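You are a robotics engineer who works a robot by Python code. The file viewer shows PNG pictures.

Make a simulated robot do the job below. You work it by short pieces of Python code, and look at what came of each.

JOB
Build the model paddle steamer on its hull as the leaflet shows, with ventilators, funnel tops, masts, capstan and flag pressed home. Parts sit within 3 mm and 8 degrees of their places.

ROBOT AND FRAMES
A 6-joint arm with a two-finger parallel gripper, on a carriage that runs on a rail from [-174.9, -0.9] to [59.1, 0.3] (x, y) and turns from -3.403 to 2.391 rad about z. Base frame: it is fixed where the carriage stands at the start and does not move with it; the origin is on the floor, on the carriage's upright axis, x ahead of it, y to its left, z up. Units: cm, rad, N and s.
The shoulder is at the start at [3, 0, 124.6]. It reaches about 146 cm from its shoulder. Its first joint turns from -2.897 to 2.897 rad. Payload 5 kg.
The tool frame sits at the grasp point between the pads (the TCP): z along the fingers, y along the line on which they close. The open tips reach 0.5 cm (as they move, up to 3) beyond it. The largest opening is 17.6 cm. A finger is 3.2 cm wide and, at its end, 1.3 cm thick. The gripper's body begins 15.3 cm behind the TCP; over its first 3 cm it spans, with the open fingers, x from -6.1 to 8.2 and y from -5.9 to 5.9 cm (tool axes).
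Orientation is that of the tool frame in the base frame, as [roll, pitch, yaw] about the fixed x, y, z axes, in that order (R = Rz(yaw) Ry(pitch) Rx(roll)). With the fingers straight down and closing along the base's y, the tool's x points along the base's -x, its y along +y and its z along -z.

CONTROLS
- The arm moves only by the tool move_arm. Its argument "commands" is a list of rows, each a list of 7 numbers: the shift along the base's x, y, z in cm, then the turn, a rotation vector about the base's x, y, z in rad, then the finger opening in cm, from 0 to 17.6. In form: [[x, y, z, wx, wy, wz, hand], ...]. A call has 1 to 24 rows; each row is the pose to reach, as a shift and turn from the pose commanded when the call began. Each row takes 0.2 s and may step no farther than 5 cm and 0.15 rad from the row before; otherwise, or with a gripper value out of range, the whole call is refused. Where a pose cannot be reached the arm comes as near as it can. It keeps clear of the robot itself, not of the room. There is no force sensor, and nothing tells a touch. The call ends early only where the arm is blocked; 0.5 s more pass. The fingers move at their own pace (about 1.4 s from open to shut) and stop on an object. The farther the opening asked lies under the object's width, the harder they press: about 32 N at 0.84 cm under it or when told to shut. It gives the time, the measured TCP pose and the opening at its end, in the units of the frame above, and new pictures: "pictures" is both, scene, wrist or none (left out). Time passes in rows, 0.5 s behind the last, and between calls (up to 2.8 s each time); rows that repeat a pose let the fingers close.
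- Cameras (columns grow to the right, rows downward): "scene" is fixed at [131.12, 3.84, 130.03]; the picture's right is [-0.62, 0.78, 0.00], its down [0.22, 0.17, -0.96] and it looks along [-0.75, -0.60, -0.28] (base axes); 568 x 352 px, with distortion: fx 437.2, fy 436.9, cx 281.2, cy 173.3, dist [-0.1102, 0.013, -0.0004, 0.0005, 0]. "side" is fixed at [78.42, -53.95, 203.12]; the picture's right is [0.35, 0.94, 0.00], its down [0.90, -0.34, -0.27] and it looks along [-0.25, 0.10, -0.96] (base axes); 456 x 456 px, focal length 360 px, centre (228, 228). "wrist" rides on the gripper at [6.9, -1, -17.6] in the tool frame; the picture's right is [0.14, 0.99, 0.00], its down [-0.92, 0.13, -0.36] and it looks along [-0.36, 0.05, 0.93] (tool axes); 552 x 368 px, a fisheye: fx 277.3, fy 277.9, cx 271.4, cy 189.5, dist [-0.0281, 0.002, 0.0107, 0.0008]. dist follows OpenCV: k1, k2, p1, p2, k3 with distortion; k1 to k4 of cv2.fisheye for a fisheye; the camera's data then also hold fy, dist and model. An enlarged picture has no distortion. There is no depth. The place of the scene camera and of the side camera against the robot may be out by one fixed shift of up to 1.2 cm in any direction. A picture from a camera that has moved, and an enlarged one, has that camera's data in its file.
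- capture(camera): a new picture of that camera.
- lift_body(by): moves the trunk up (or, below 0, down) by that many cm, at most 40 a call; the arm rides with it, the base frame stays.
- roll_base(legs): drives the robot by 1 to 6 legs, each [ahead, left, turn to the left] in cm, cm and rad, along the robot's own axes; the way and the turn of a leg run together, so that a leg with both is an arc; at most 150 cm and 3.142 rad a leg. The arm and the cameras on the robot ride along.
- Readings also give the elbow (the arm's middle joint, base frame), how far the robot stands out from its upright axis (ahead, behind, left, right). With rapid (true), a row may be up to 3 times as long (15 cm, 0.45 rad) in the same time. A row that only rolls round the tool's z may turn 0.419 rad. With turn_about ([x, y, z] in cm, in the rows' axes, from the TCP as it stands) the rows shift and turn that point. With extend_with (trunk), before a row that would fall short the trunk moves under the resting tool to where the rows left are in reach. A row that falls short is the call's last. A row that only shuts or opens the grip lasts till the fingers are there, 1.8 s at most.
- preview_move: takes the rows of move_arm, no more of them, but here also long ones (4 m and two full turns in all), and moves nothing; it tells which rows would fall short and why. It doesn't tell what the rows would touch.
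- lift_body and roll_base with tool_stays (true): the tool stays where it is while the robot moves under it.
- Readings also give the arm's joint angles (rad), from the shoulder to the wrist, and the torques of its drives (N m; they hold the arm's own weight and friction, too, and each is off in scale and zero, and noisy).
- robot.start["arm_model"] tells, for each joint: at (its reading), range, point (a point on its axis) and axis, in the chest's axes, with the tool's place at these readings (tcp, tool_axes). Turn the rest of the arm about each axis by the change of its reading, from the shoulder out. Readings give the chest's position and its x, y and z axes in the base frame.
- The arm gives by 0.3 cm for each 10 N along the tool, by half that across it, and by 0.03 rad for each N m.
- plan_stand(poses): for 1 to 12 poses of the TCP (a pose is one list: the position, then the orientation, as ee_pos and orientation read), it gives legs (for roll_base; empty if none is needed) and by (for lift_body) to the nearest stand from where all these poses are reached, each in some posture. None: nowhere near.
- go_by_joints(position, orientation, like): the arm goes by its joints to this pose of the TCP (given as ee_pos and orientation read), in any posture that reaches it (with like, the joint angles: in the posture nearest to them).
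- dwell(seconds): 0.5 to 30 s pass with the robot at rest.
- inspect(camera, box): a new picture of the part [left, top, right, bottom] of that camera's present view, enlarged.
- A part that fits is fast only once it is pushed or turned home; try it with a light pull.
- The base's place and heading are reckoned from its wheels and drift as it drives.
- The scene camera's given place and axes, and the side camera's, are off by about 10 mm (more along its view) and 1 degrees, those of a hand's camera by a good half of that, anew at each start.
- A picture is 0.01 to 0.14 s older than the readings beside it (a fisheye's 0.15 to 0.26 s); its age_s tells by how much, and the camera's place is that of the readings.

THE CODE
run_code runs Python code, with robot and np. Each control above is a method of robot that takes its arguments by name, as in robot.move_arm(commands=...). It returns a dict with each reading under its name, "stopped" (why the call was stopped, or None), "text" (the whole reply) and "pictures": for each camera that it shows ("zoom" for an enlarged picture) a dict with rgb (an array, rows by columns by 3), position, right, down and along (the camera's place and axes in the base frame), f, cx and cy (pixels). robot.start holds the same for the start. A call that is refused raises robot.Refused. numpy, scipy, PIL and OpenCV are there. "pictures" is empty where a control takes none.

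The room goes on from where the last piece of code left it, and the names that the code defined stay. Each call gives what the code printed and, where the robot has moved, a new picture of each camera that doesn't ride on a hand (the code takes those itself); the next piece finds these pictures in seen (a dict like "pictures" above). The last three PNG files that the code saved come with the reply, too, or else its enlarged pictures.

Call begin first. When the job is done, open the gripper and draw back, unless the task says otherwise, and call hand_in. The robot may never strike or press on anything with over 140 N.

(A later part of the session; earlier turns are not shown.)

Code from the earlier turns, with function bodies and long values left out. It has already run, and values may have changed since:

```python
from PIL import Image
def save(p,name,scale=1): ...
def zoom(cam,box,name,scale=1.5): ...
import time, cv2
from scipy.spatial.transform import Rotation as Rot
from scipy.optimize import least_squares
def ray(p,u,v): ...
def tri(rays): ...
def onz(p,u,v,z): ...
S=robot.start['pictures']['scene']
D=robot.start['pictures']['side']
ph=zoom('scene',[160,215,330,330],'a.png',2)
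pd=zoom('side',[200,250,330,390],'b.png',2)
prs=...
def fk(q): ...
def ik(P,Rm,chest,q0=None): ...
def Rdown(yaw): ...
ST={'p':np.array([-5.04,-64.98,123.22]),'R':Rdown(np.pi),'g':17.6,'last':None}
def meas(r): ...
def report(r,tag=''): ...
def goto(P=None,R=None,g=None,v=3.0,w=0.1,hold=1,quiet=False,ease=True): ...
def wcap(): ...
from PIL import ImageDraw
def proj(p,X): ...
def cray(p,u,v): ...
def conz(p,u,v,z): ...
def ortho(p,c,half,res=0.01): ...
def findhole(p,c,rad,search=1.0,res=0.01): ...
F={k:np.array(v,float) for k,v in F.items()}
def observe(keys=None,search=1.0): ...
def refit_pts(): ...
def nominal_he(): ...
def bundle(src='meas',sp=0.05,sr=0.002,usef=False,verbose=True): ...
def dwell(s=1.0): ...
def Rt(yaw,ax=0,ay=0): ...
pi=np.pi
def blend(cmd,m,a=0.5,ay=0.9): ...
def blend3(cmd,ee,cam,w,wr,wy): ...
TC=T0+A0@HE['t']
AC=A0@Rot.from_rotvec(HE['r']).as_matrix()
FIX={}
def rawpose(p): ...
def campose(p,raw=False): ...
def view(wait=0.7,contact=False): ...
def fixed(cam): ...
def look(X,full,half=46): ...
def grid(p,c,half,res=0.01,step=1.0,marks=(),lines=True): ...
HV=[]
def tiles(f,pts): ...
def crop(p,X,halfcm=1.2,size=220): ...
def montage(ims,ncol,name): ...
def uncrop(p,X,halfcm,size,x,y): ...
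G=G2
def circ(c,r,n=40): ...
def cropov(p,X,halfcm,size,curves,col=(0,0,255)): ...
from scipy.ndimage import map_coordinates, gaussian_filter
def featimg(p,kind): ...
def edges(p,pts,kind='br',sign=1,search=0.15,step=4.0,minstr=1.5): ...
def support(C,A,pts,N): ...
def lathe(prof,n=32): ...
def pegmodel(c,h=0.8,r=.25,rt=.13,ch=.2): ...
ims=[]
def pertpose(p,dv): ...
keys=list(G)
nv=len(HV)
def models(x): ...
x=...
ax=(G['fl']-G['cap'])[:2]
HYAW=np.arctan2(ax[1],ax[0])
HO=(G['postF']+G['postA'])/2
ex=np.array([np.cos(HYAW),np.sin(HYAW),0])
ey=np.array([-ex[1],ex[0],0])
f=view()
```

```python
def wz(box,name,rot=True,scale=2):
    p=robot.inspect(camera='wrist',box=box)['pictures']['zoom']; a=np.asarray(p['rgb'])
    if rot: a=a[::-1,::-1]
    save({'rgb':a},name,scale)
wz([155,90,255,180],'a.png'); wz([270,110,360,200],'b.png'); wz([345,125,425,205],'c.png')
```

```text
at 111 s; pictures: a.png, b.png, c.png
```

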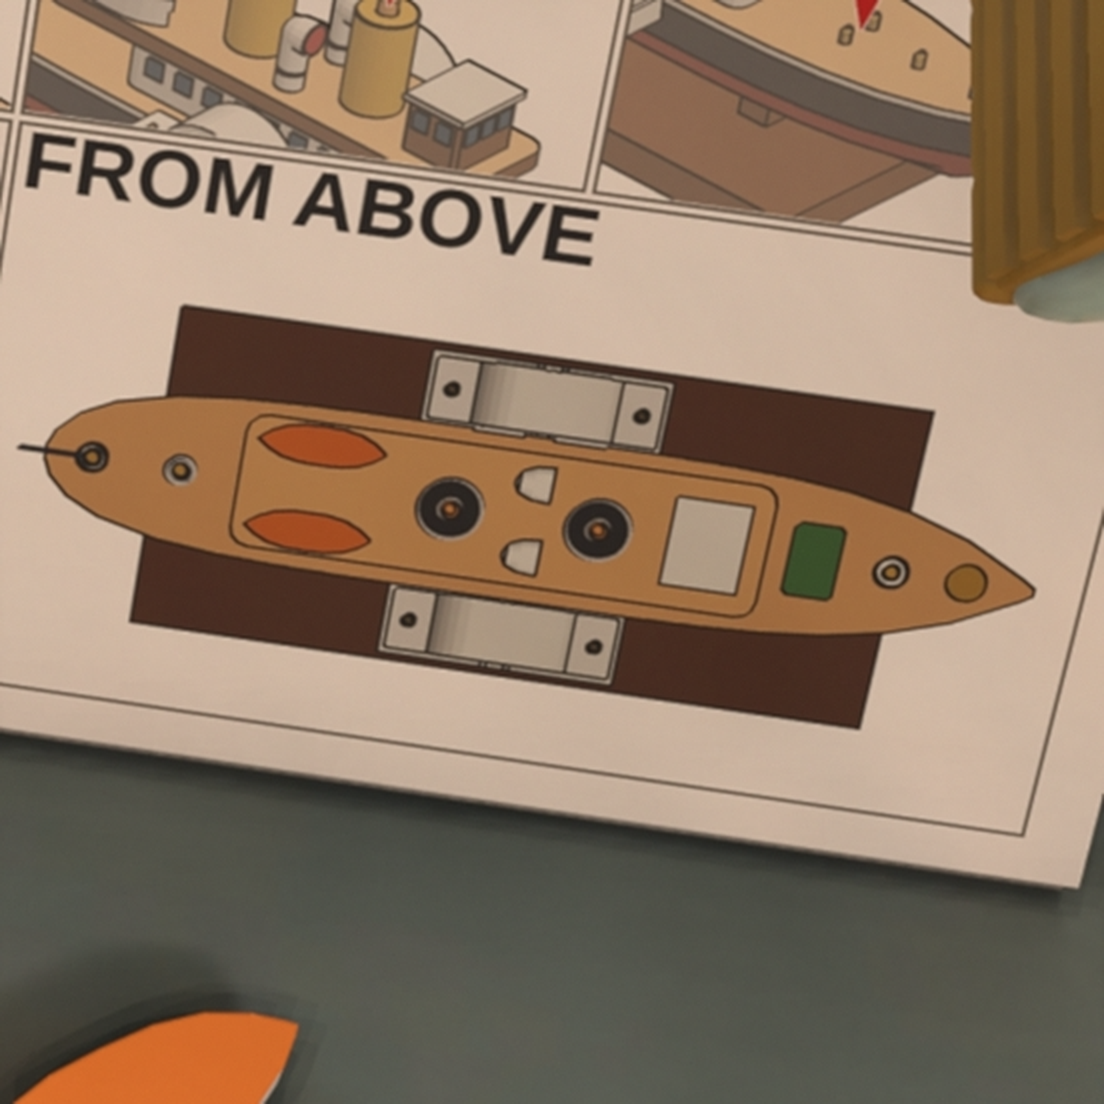

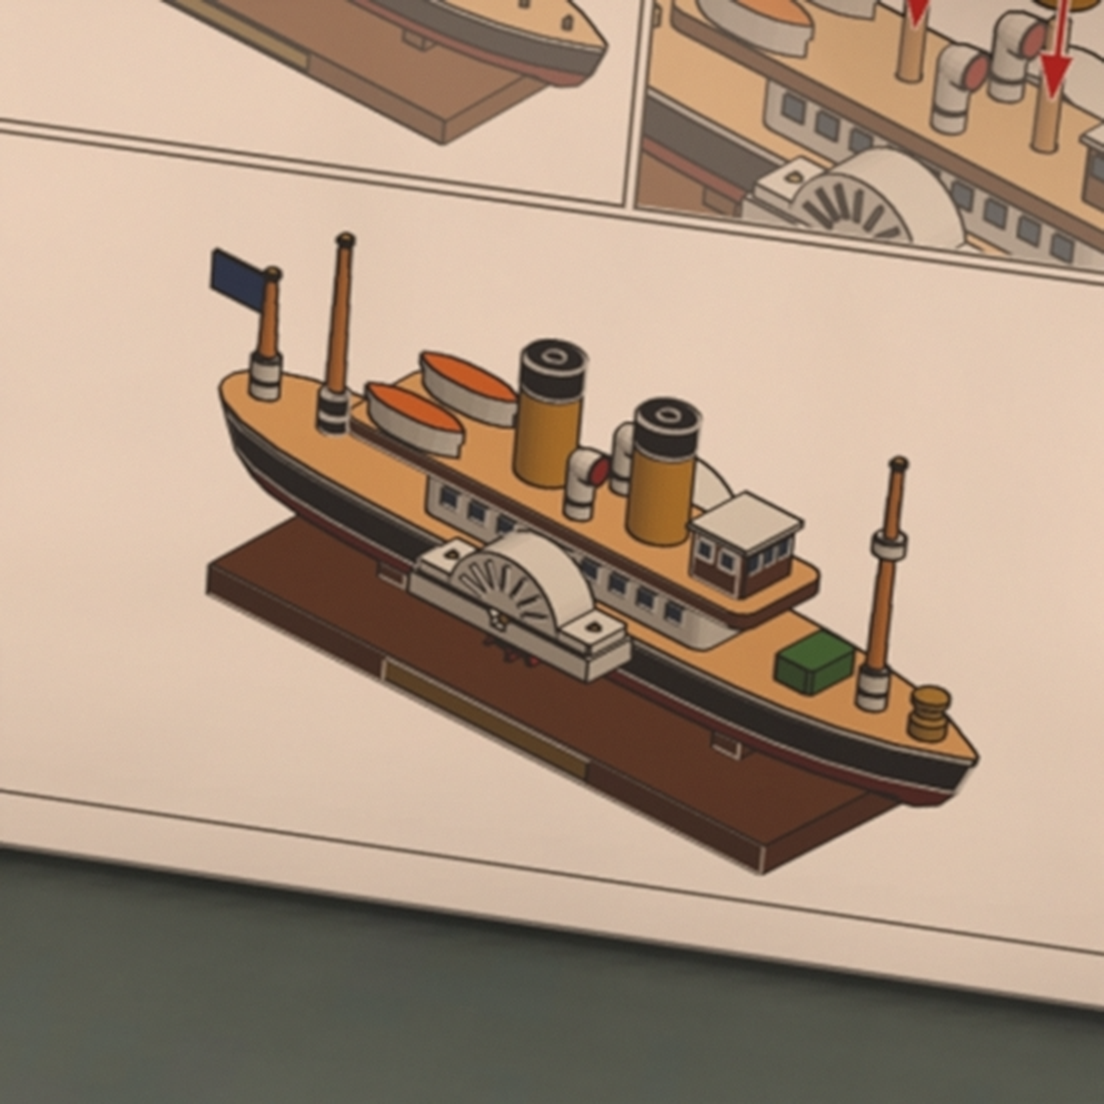

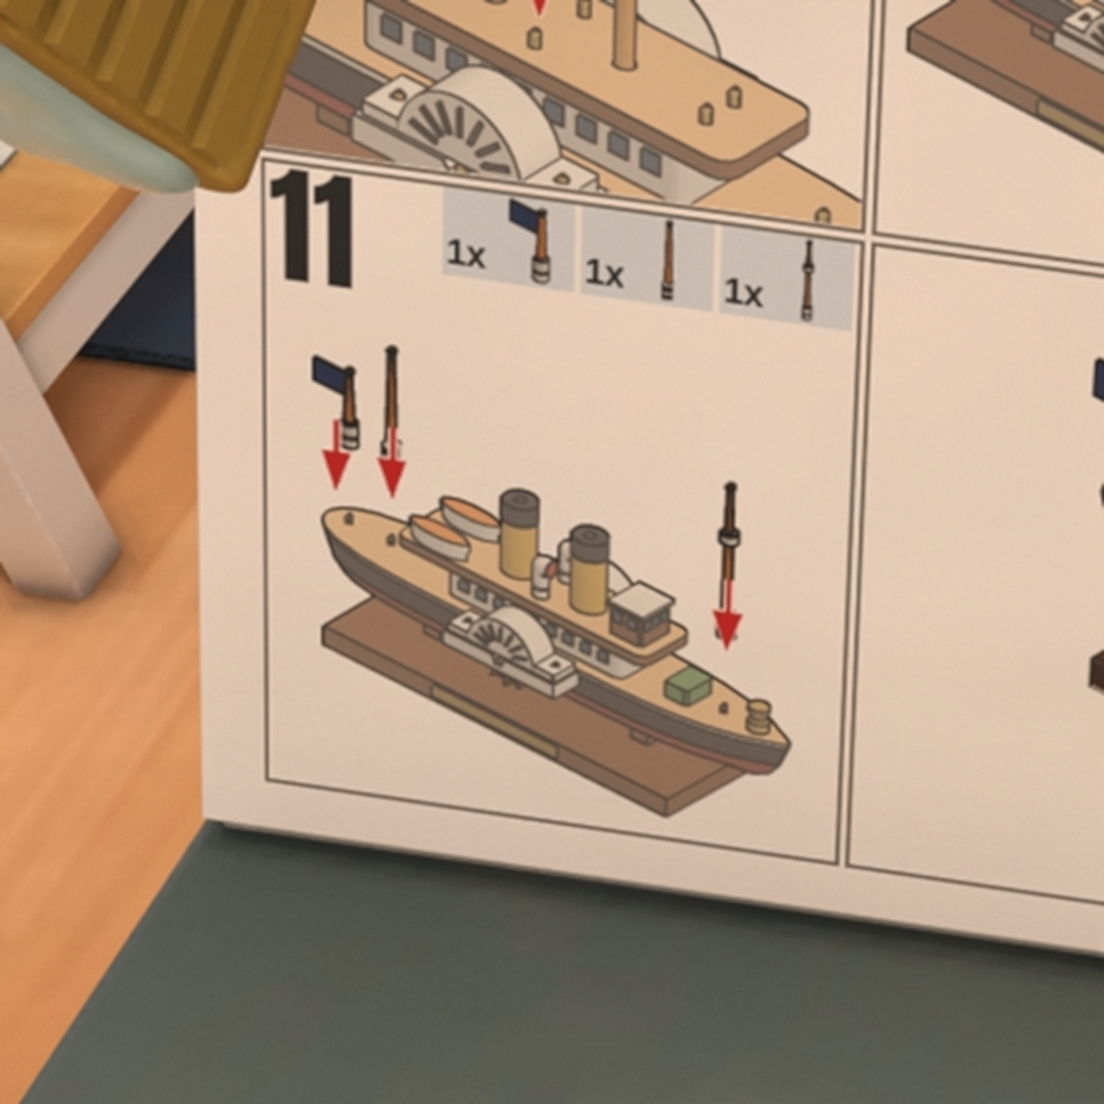

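```python
def pnp(cam,obs,prior=True):
    C0,A0_=rawpose({'scene':S,'side':D}[cam])
    def f(x):
        C=C0+x[:3]; A=A0_@Rot.from_rotvec(x[3:]).as_matrix()
        Y=(np.array([o[0] for o in obs])-C)@A
        return np.r_[((Y[:,:2]/Y[:,2:]-np.array([o[1] for o in obs]))/3e-4).ravel(),x[:3]/3,x[3:]/.05]
    s=least_squares(f,np.zeros(6),loss='soft_l1'); FIX[cam]=(C0+s.x[:3],A0_@Rot.from_rotvec(s.x[3:]).as_matrix()); print(cam,s.x.round(4),'rms',(s.fun[:-6].std()*3e-4).round(5),len(obs))
def nrm(p,u,v): return ((u-p['cx'])/p['f'],(v-p['cy'])/p['f'])
ob_s=[(G[k],nrm(ph,prs[k][0][0]/2,prs[k][0][1]/2)) for k in G if k in prs]
ob_d=[(G[k],nrm(pd,prs[k][1][0]/2,prs[k][1][1]/2)) for k in G if k in prs]
pnp('scene',ob_s); pnp('side',ob_d)
FO={'scene':[],'side':[]}; ims=[]
for cam in FO:
    f=fixed(cam)
    for k in F:
        p=look(F[k],f,46 if cam=='scene' else 38)
        Xh,r_,e,s,im=findhole(p,F[k],0.30 if k[0]=='b' else .47,1.0); ims.append(cv2.resize(im,(200,200)))
        print(cam,k,(Xh-F[k]).round(2),round(r_,3),round(e,3),round(s))
        if e<.02 and s>35: FO[cam].append((F[k],nrm(p,*proj(p,Xh))))
montage(ims,6,'a.png')
```

```text
scene [ 2.0159e+00  2.8420e-01  1.1135e+00  1.7300e-02  2.0000e-04 -6.7000e-03] rms 0.0002 11
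side [ 0.6904  0.9987  0.6545 -0.0109 -0.0055  0.0097] rms 0.00019 11
scene s1 [-0.11  0.04  0.  ] 0.456 0.006 135
scene s2 [-0.1   0.04  0.  ] 0.46 0.005 129
scene d1 [-0.13  0.03  0.  ] 0.464 0.008 118
scene d2 [-0.15 -0.01  0.  ] 0.47 0.011 123
scene b1 [ 0.96 -0.66  0.  ] 0.263 0.046 38
scene b2 [-0.11  0.04  0.  ] 0.305 0.005 127
scene b3 [-0.24  0.29  0.  ] 0.278 0.038 34
scene b4 [-0.05  0.05  0.  ] 0.305 0.005 139
scene f1 [-0.23 -0.    0.  ] 0.451 0.007 100
side s1 [-0.12  0.02  0.  ] 0.468 0.004 137
side s2 [-0.11  0.02  0.  ] 0.467 0.003 148
side d1 [-0.14 -0.02  0.  ] 0.474 0.006 120
side d2 [-0.13 -0.02  0.  ] 0.473 0.004 126
side b1 [-0.13  0.03  0.  ] 0.306 0.006 151
side b2 [-0.12  0.03  0.  ] 0.308 0.004 165
side b3 [-0.11  0.03  0.  ] 0.307 0.004 178
side b4 [-0.09  0.03  0.  ] 0.307 0.005 176
side f1 [-0.18  0.02  0.  ] 0.452 0.004 112
at 111 s; pictures: a.png
```

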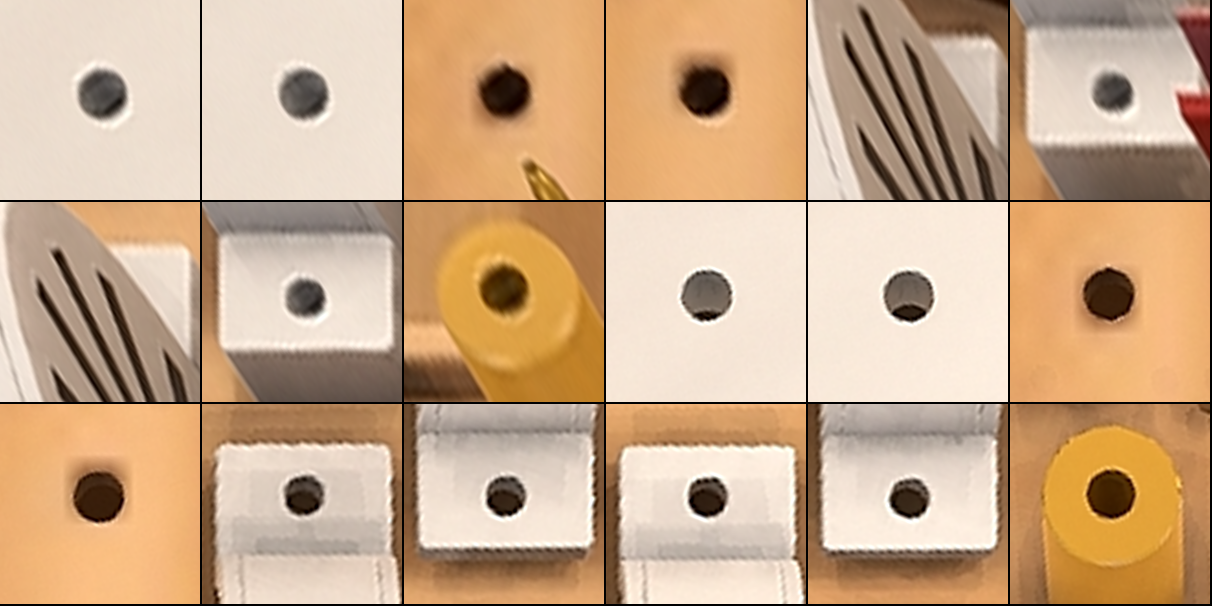

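```python
pnp('scene',ob_s+FO['scene']); pnp('side',ob_d+FO['side'])
fs=fixed('scene'); fd=fixed('side')
p=look([38,-60,89],fd,95); I=grid(p,[38,-60,89],(26,26),0.045,5); I.save('a.png')
Z1=look([25,-62,90],fs,100); save(Z1,'b.png',2)
```

```text
scene [ 1.9227  0.488   1.2451  0.0162 -0.0025 -0.0063] rms 0.00021 18
side [ 0.3303  0.954   0.5048 -0.0139 -0.0041  0.0086] rms 0.00019 20
at 111 s; pictures: a.png, b.png
```

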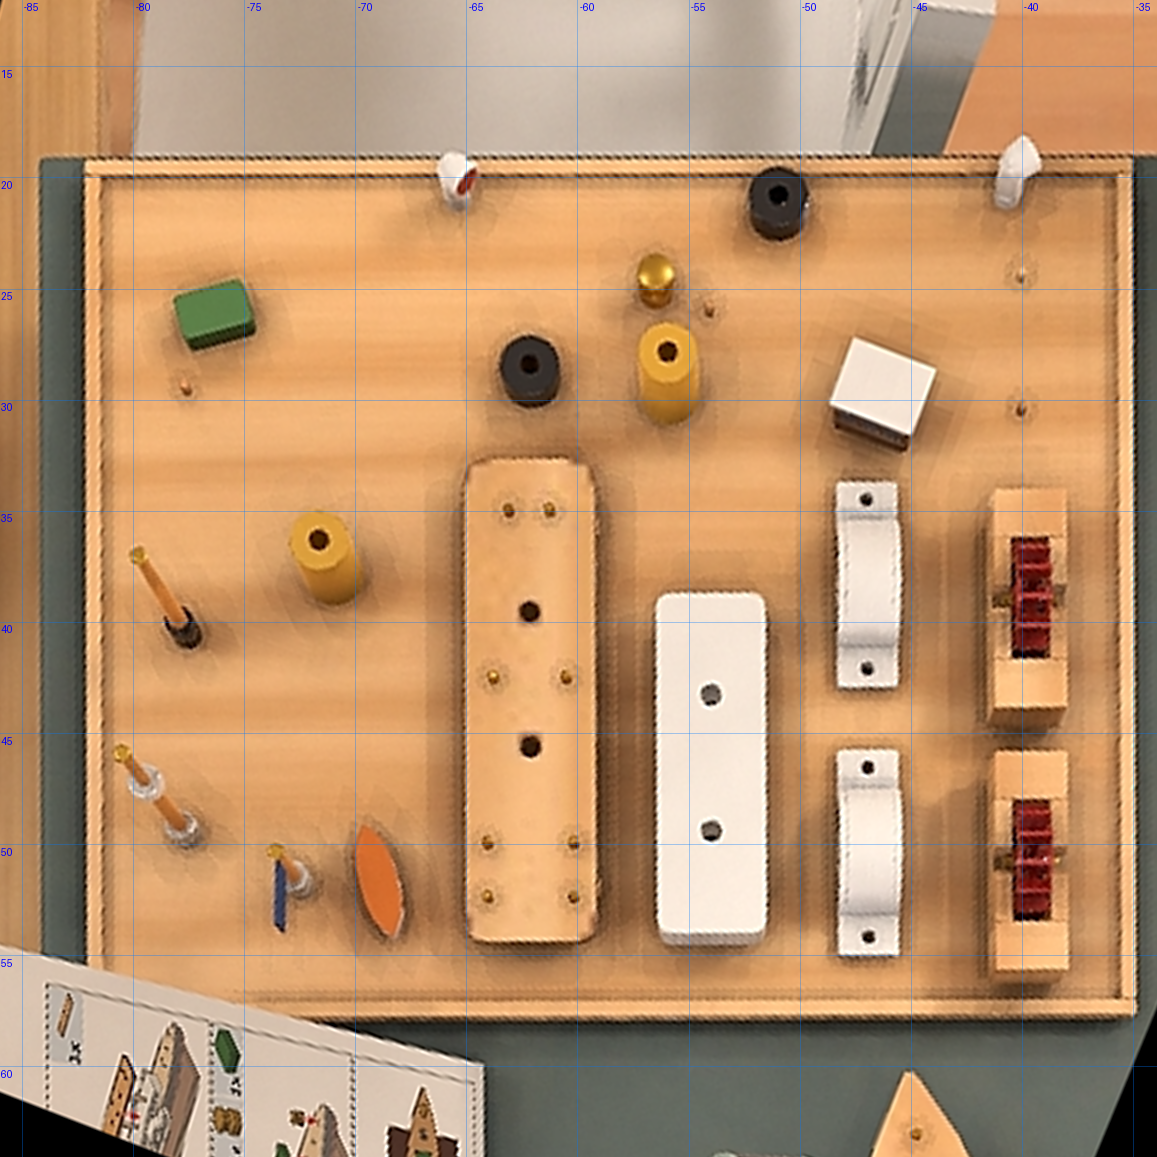

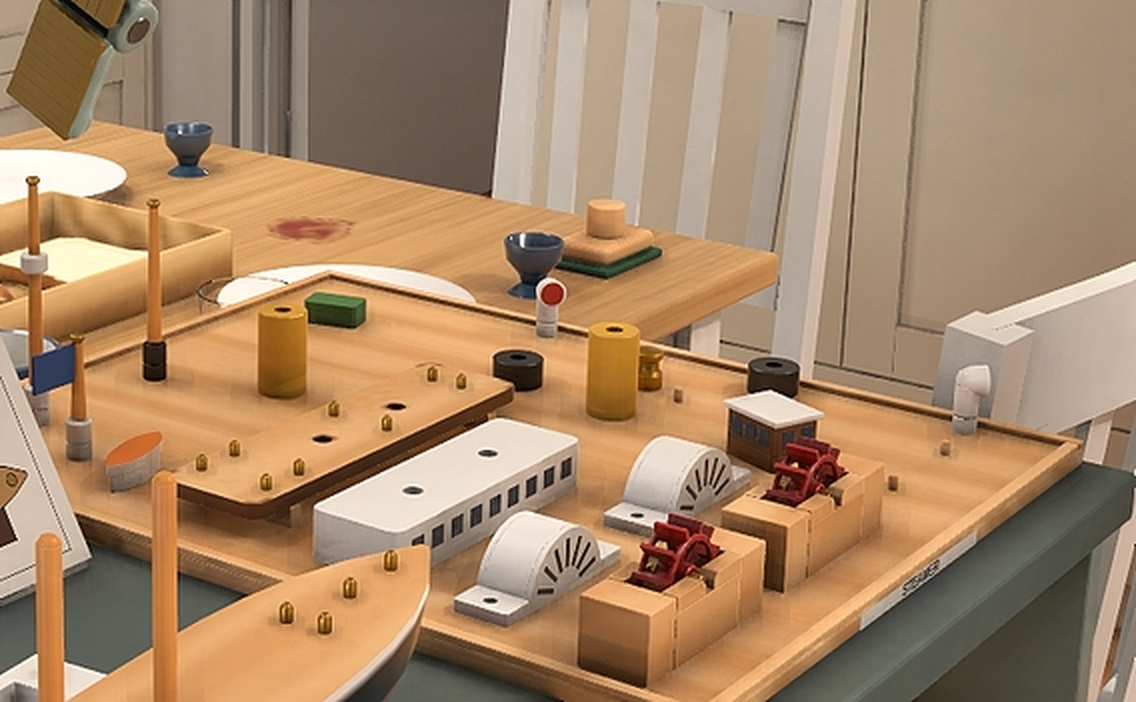

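```python
goto([85,-36,114],Rt(pi+0.7))
def grip(g,wait=0.5):
    r=robot.move_arm(commands=[[0,0,0,0,0,0,float(g)]]*2,pictures='none'); ST['g']=g; ST['last']=r
    if wait: r=dwell(wait)
    return r
def plane(p,O,U,V,hu,hv,res=0.01,step=1.0,alpha=70):
    """picture on the plane O+u*U+v*V; u to the right, v down"""
    us=np.arange(hu[0],hu[1]+1e-6,res); vs=np.arange(hv[0],hv[1]+1e-6,res)
    X=np.asarray(O)+us[None,:,None]*np.asarray(U)+vs[:,None,None]*np.asarray(V)
    uv=proj(p,X).astype('float32'); im=cv2.remap(np.asarray(p['rgb']).astype('uint8'),uv[...,0],uv[...,1],cv2.INTER_CUBIC)
    I=Image.fromarray(im); d=ImageDraw.Draw(I,'RGBA')
    for v in np.arange(np.ceil(vs[0]/step)*step,vs[-1],step):
        y=(v-vs[0])/res; d.line([(0,y),(I.width,y)],fill=(0,120,255,alpha)); d.text((1,y+1),'%g'%round(v,2),fill=(0,0,255))
    for u in np.arange(np.ceil(us[0]/step)*step,us[-1],step):
        x=(u-us[0])/res; d.line([(x,0),(x,I.height)],fill=(0,120,255,alpha)); d.text((x+2,1),'%g'%round(u,2),fill=(0,0,255))
    return I
FG={}; ims=[]
for g in [8,6,4,2.5,1.2,0]:
    r=grip(g,1.0); f=view(0.3); P,R=f['tool']; fs=fixed('scene'); p=look(P+R@[0,0,0],fs,56); FG[g]=(f,p,look(P+R@[0,0,1.5],f,70)); print(g,r['finger_gap'],r['t'])
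    ims.append(plane(p,P+R@[1.6,0,0],R[:,1],R[:,2],(-6.5,6.5),(-4,4),0.022))
montage(ims,2,'a.png'); montage([FG[g][0]['rgb'] for g in [8,4,2.5,0]],2,'b.png')
```

```text
t 116.7 pos [ 84.92 -36.15 114.03] err [-0.08 -0.15  0.03] rot [-3.  1.  2.] gap 17.57 stop None
Traceback (most recent call last):
  File "code29", line 19, in <module>
    r=grip(g,1.0); f=view(0.3); P,R=f['tool']; fs=fixed('scene'); p=look(P+R@[0,0,0],fs,56); FG[g]=(f,p,look(P+R@[0,0,1.5],f,70)); print(g,r['finger_gap'],r['t'])
                     ~~~~^^^^^
  File "code20", line 16, in view
    if wait: dwell(wait)
             ~~~~~^^^^^^
  File "code15", line 3, in dwell
    r=robot.dwell(seconds=s); ST['last']=r; return r
Refused: 0.3 is not a number from 0.5 to 30
at 119 s; pictures: scene, side
```

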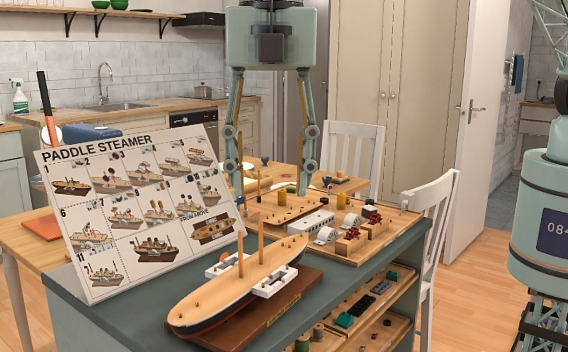

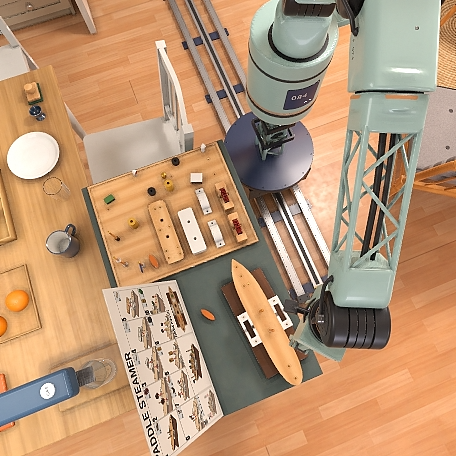

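```python
FG={}; ims=[]
for g in [8,6,4,2.5,1.2,0]:
    r=grip(g,0.5); f=view(0.6); P,R=f['tool']; fs=fixed('scene'); p=look(P+R@[0,0,0],fs,56); FG[g]=(f,p,look(P+R@[0,0,1.5],f,70)); print(g,r['finger_gap'],r['t'])
    ims.append(plane(p,P+R@[1.6,0,0],R[:,1],R[:,2],(-6.5,6.5),(-4,4),0.022))
montage(ims,2,'a.png'); montage([FG[g][0]['rgb'] for g in [8,4,2.5,0]],2,'b.png')
```

```text
8 7.99 120.3
6 5.96 122.4
4 3.98 124.5
2.5 2.46 126.5
1.2 1.16 128.6
0 0.0 130.4
at 131 s; pictures: scene, side, a.png, b.png
```

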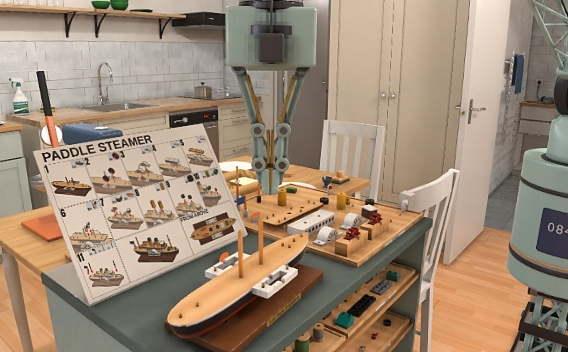

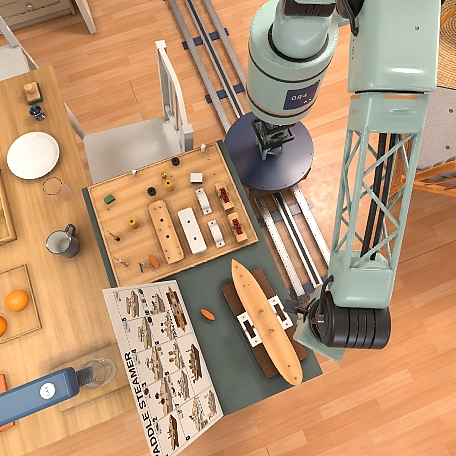

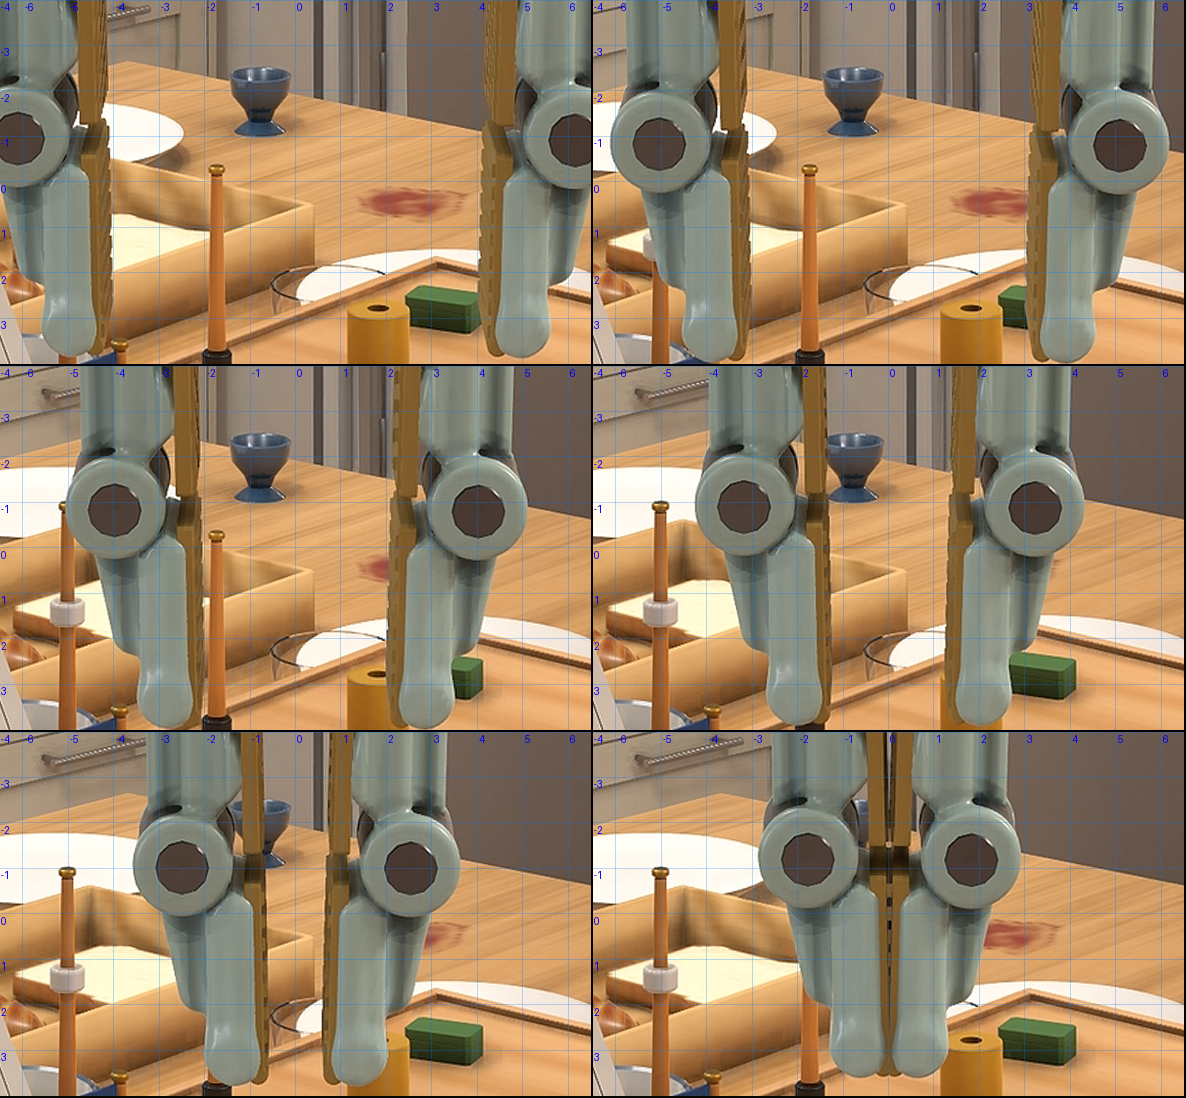

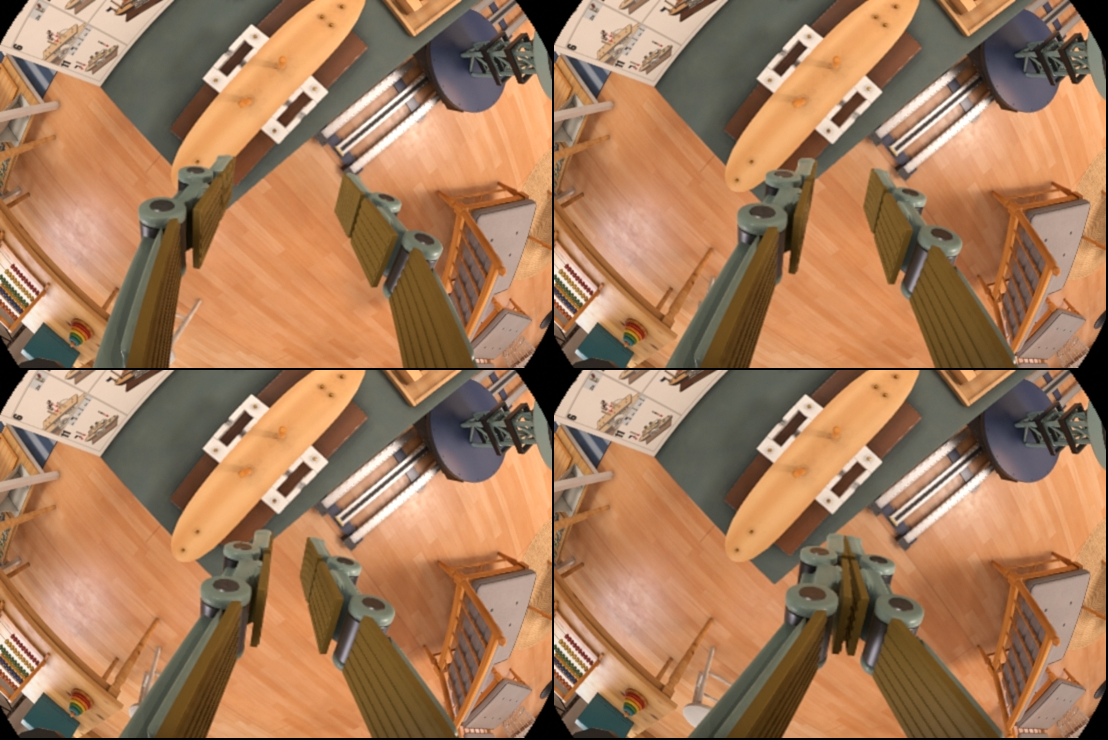

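```python
ims=[]
for g in FG:
    f,p,w=FG[g]; P,R=f['tool']
    ims.append(plane(p,P+R@[-1.6,0,0],R[:,1],R[:,2],(-0.5+g/2-1,g/2+3.5),(-3,4),0.015))
montage(ims,3,'a.png')
ims=[]
for g in [8,6,4,2.5]:
    f,p,w=FG[g]; P,R=f['tool']
    ims.append(plane(w,P+R@[0,g/2,0],R[:,0],R[:,2],(-2.5,2.5),(-3,4),0.015))
montage(ims,4,'b.png')
save(FG[1.2][2],'c.png',2)
```

```text
at 131 s; pictures: a.png, b.png, c.png
```

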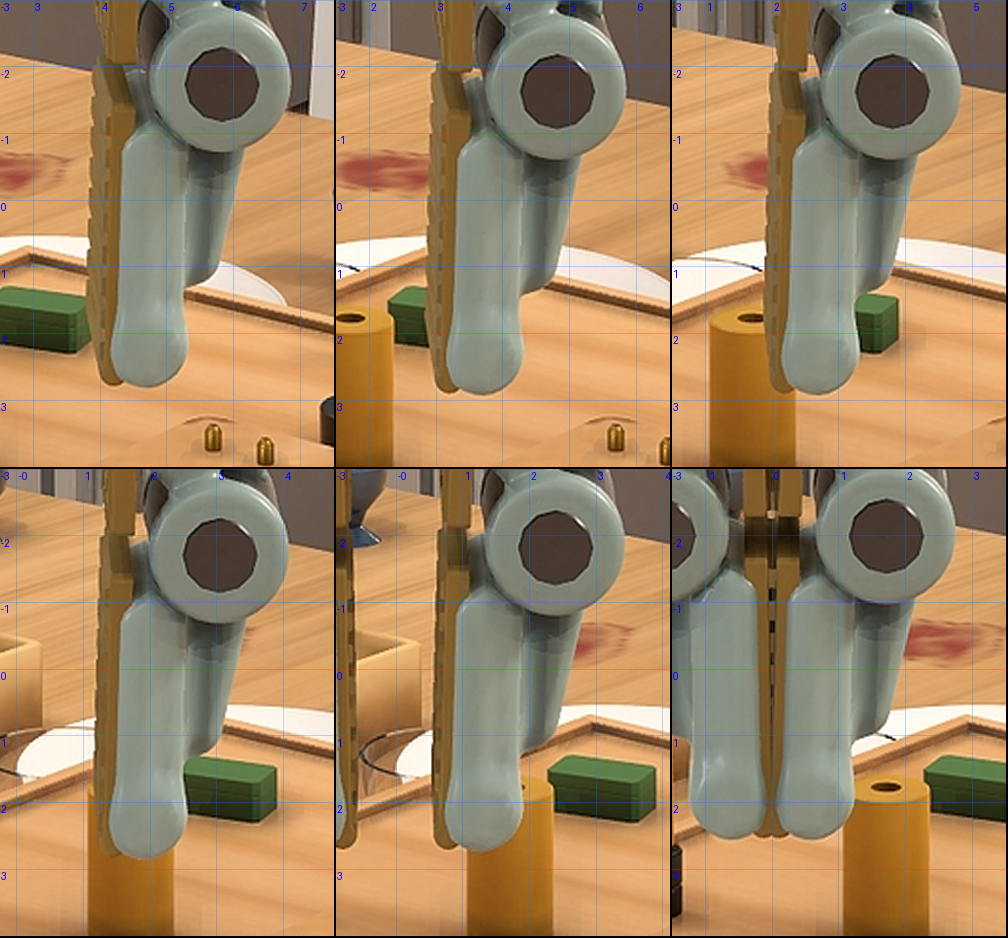

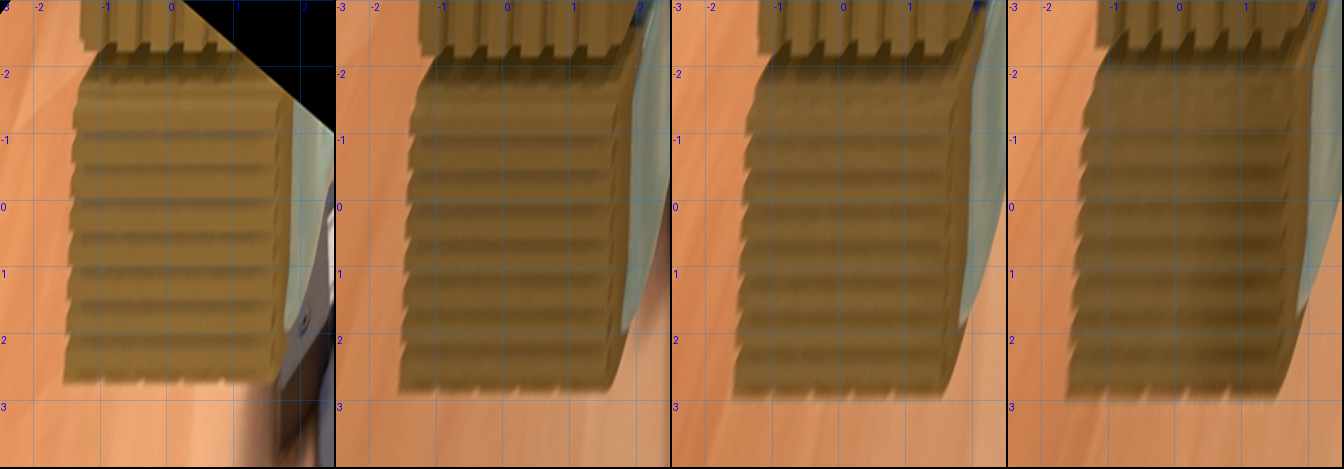

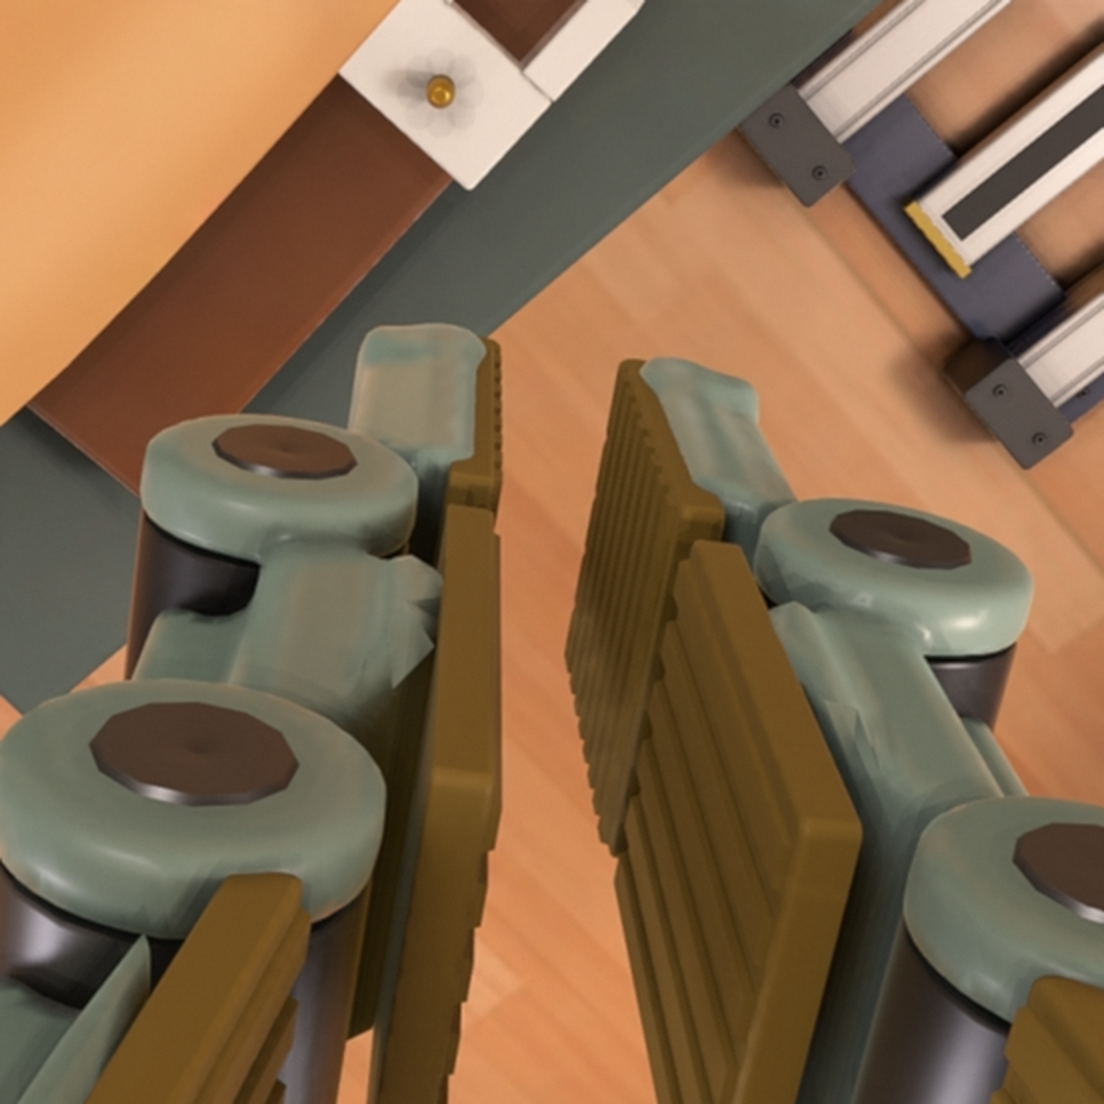

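```python
def tipz(g): return float(np.interp(g,[0,1.2,2.5,4,6,8,12,17.6],[2.57,2.74,2.85,2.92,2.92,2.8,2.2,0.5]))
PT={'w1':[39.8,-40,92],'w2':[51.5,-40,92],'box1':[38.5,-47,90.5],'box2':[50.5,-47,90.5],'sal0':[42,-54,91],'sal1':[52,-54,91],'dk0':[37,-62,90.7],'dk1':[44,-62,90.7],'dk2':[51,-62,90.7],
'boat1':[52,-68.7,89.5],'flag':[52,-72.4,91],'fmast':[49.5,-77.5,92],'mmast':[40.5,-77.5,92],'fun1':[29.8,-55.85,91],'fun2':[37.9,-71,91],'top1':[29,-62,89.5],'top2':[21.6,-51,89.5],'caps':[25,-56.4,90],'v1':[21,-65.3,90],'v2':[21,-40.6,90],'hatch':[26.4,-76.2,89.5],'wh':[30.5,-46.4,90],'boat2':[73,-59,88.5]}
PT={k:np.array(v,float) for k,v in PT.items()}
TV=[]
def survey(P,R,keys,half=46):
    goto(P,R); f=view(); T={k:look(PT[k],f,half) for k in keys}; T={k:v for k,v in T.items() if v is not None}; T['full']=f; TV.append(T); return T
goto([70,-40,114],Rt(pi),17.6)
ks=['w1','w2','box1','box2','sal0','sal1','dk0','dk1','dk2']
Ta=survey([57,-38,104],Rt(pi),['w2','box2','sal1','dk2','boat2'])
Tb=survey([46.5,-38,104],Rt(pi),ks)
Tc=survey([45,-50,104],Rt(pi),ks+['boat1'])
montage([grid(Ta['w2'],[51.5,-40,92],(4,2.5),.01),grid(Tb['w1'],[39.8,-40,92],(4,2.5),.01)],2,'a.png')
montage([Tc['w1']['rgb'],Tc['w2']['rgb']],2,'b.png')
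```

```text
t 133.3 pos [ 70.1  -40.01 114.07] err [ 0.1  -0.01  0.07] rot [ 4. -7.  3.] gap 17.56 stop None
 t 135.5 pos [ 56.94 -37.83 104.06] err [-0.06  0.17  0.06] rot [ 2. -7.  5.] gap 17.56 stop None
 t 137.8 pos [ 46.44 -37.96 103.91] err [-0.06  0.04 -0.09] rot [ 3. -5.  4.] gap 17.56 stop None
 t 140.3 pos [ 45.12 -49.86 104.04] err [0.12 0.14 0.04] rot [ 9. -3.  4.] gap 17.56 stop None
at 141 s; pictures: scene, side, a.png, b.png
```

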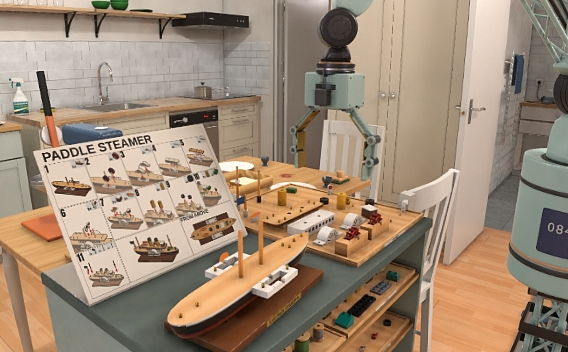

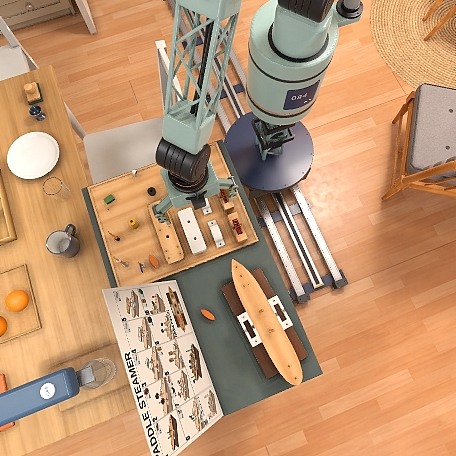

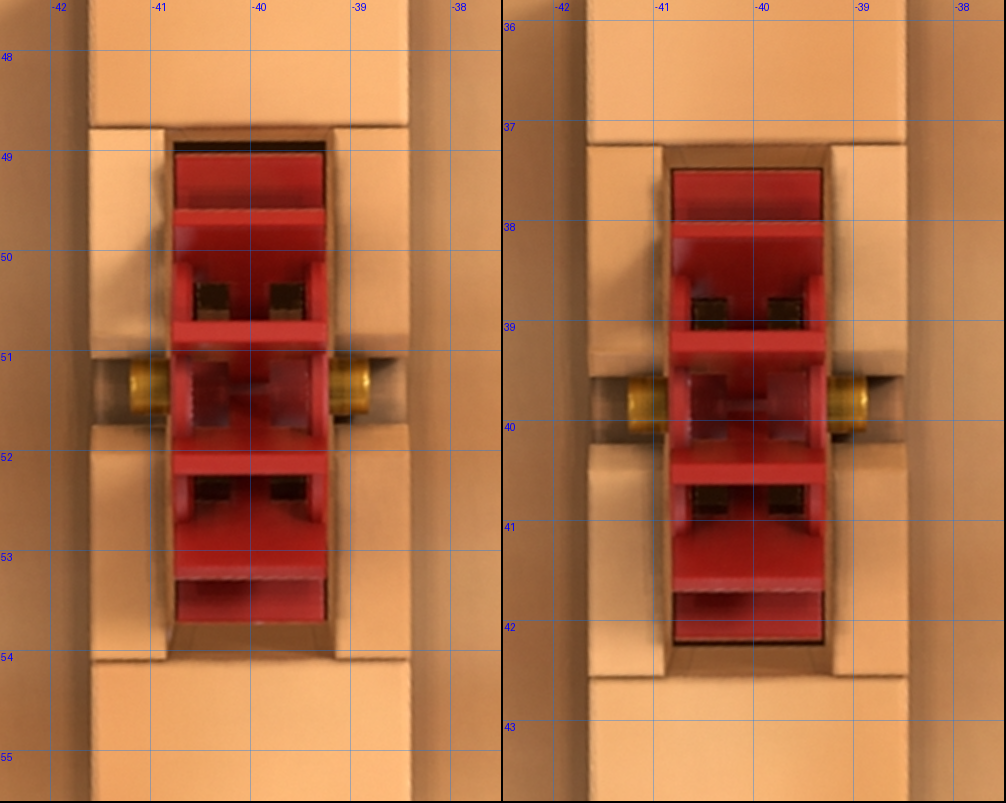

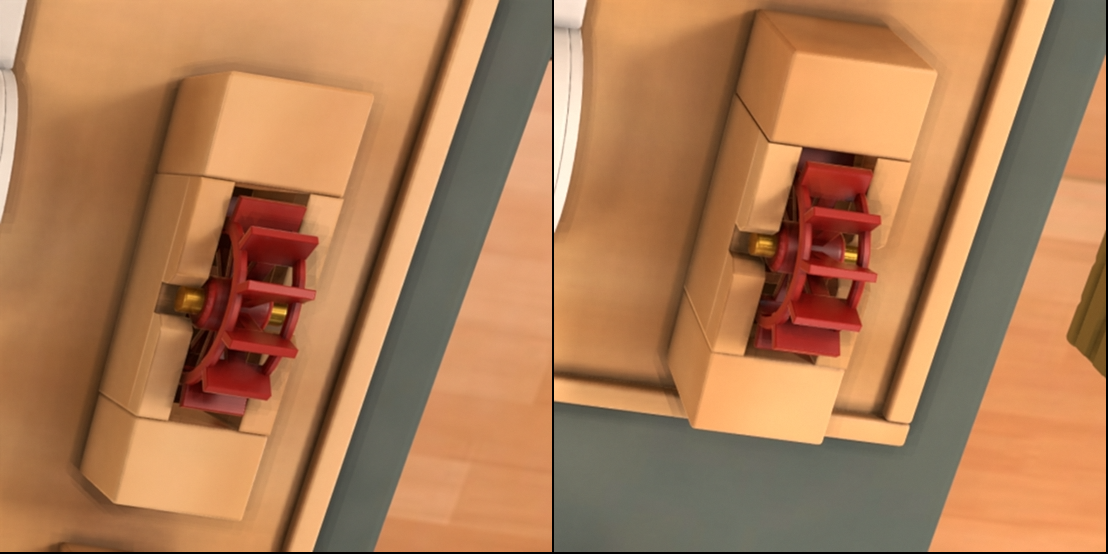

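```python
def oray(p,x,y,z):
    C,A=campose(p); d=np.array([x,y,z])-C; return C,d/np.linalg.norm(d)
print(campose(Tb['w1'])[0],campose(Tc['w1'])[0])
fs=fixed('scene'); ps=look(PT['w2'],fs,46); pq=look(HO+5.1*ey+[0,0,-8.6],fs,46)
montage([grid(Tc['w1'],[39.8,-40,92],(4,2.8),.01,.5),plane(ps,[51.4,-38.42,92],[-1,0,0],[0,0,-1],(-5.2,5.2),(-3,4),.0125,.5)],2,'a.png')
HD=np.array([HO[0],HO[1],94.55])
plane(pq,HD+6.7*ey,-ex,[0,0,-1],(-5.5,5.5),(-2,3),.01,.5).save('b.png')
ims=[plane(T[k],HD,ey,ex,(s*5.1-2.2,s*5.1+2.2),(-5.2,5.2),.0125,.5) for T,k,s in [(HV[0],'pF',-1),(HV[2],'pA',-1),(HV[2],'sA',1),(HV[7],'sF',1)]]
montage(ims,4,'c.png')
```

```text
[ 39.54456018 -40.00523584 120.49174614] [ 38.09892284 -51.94736022 120.57072658]
at 141 s; pictures: a.png, b.png, c.png
```

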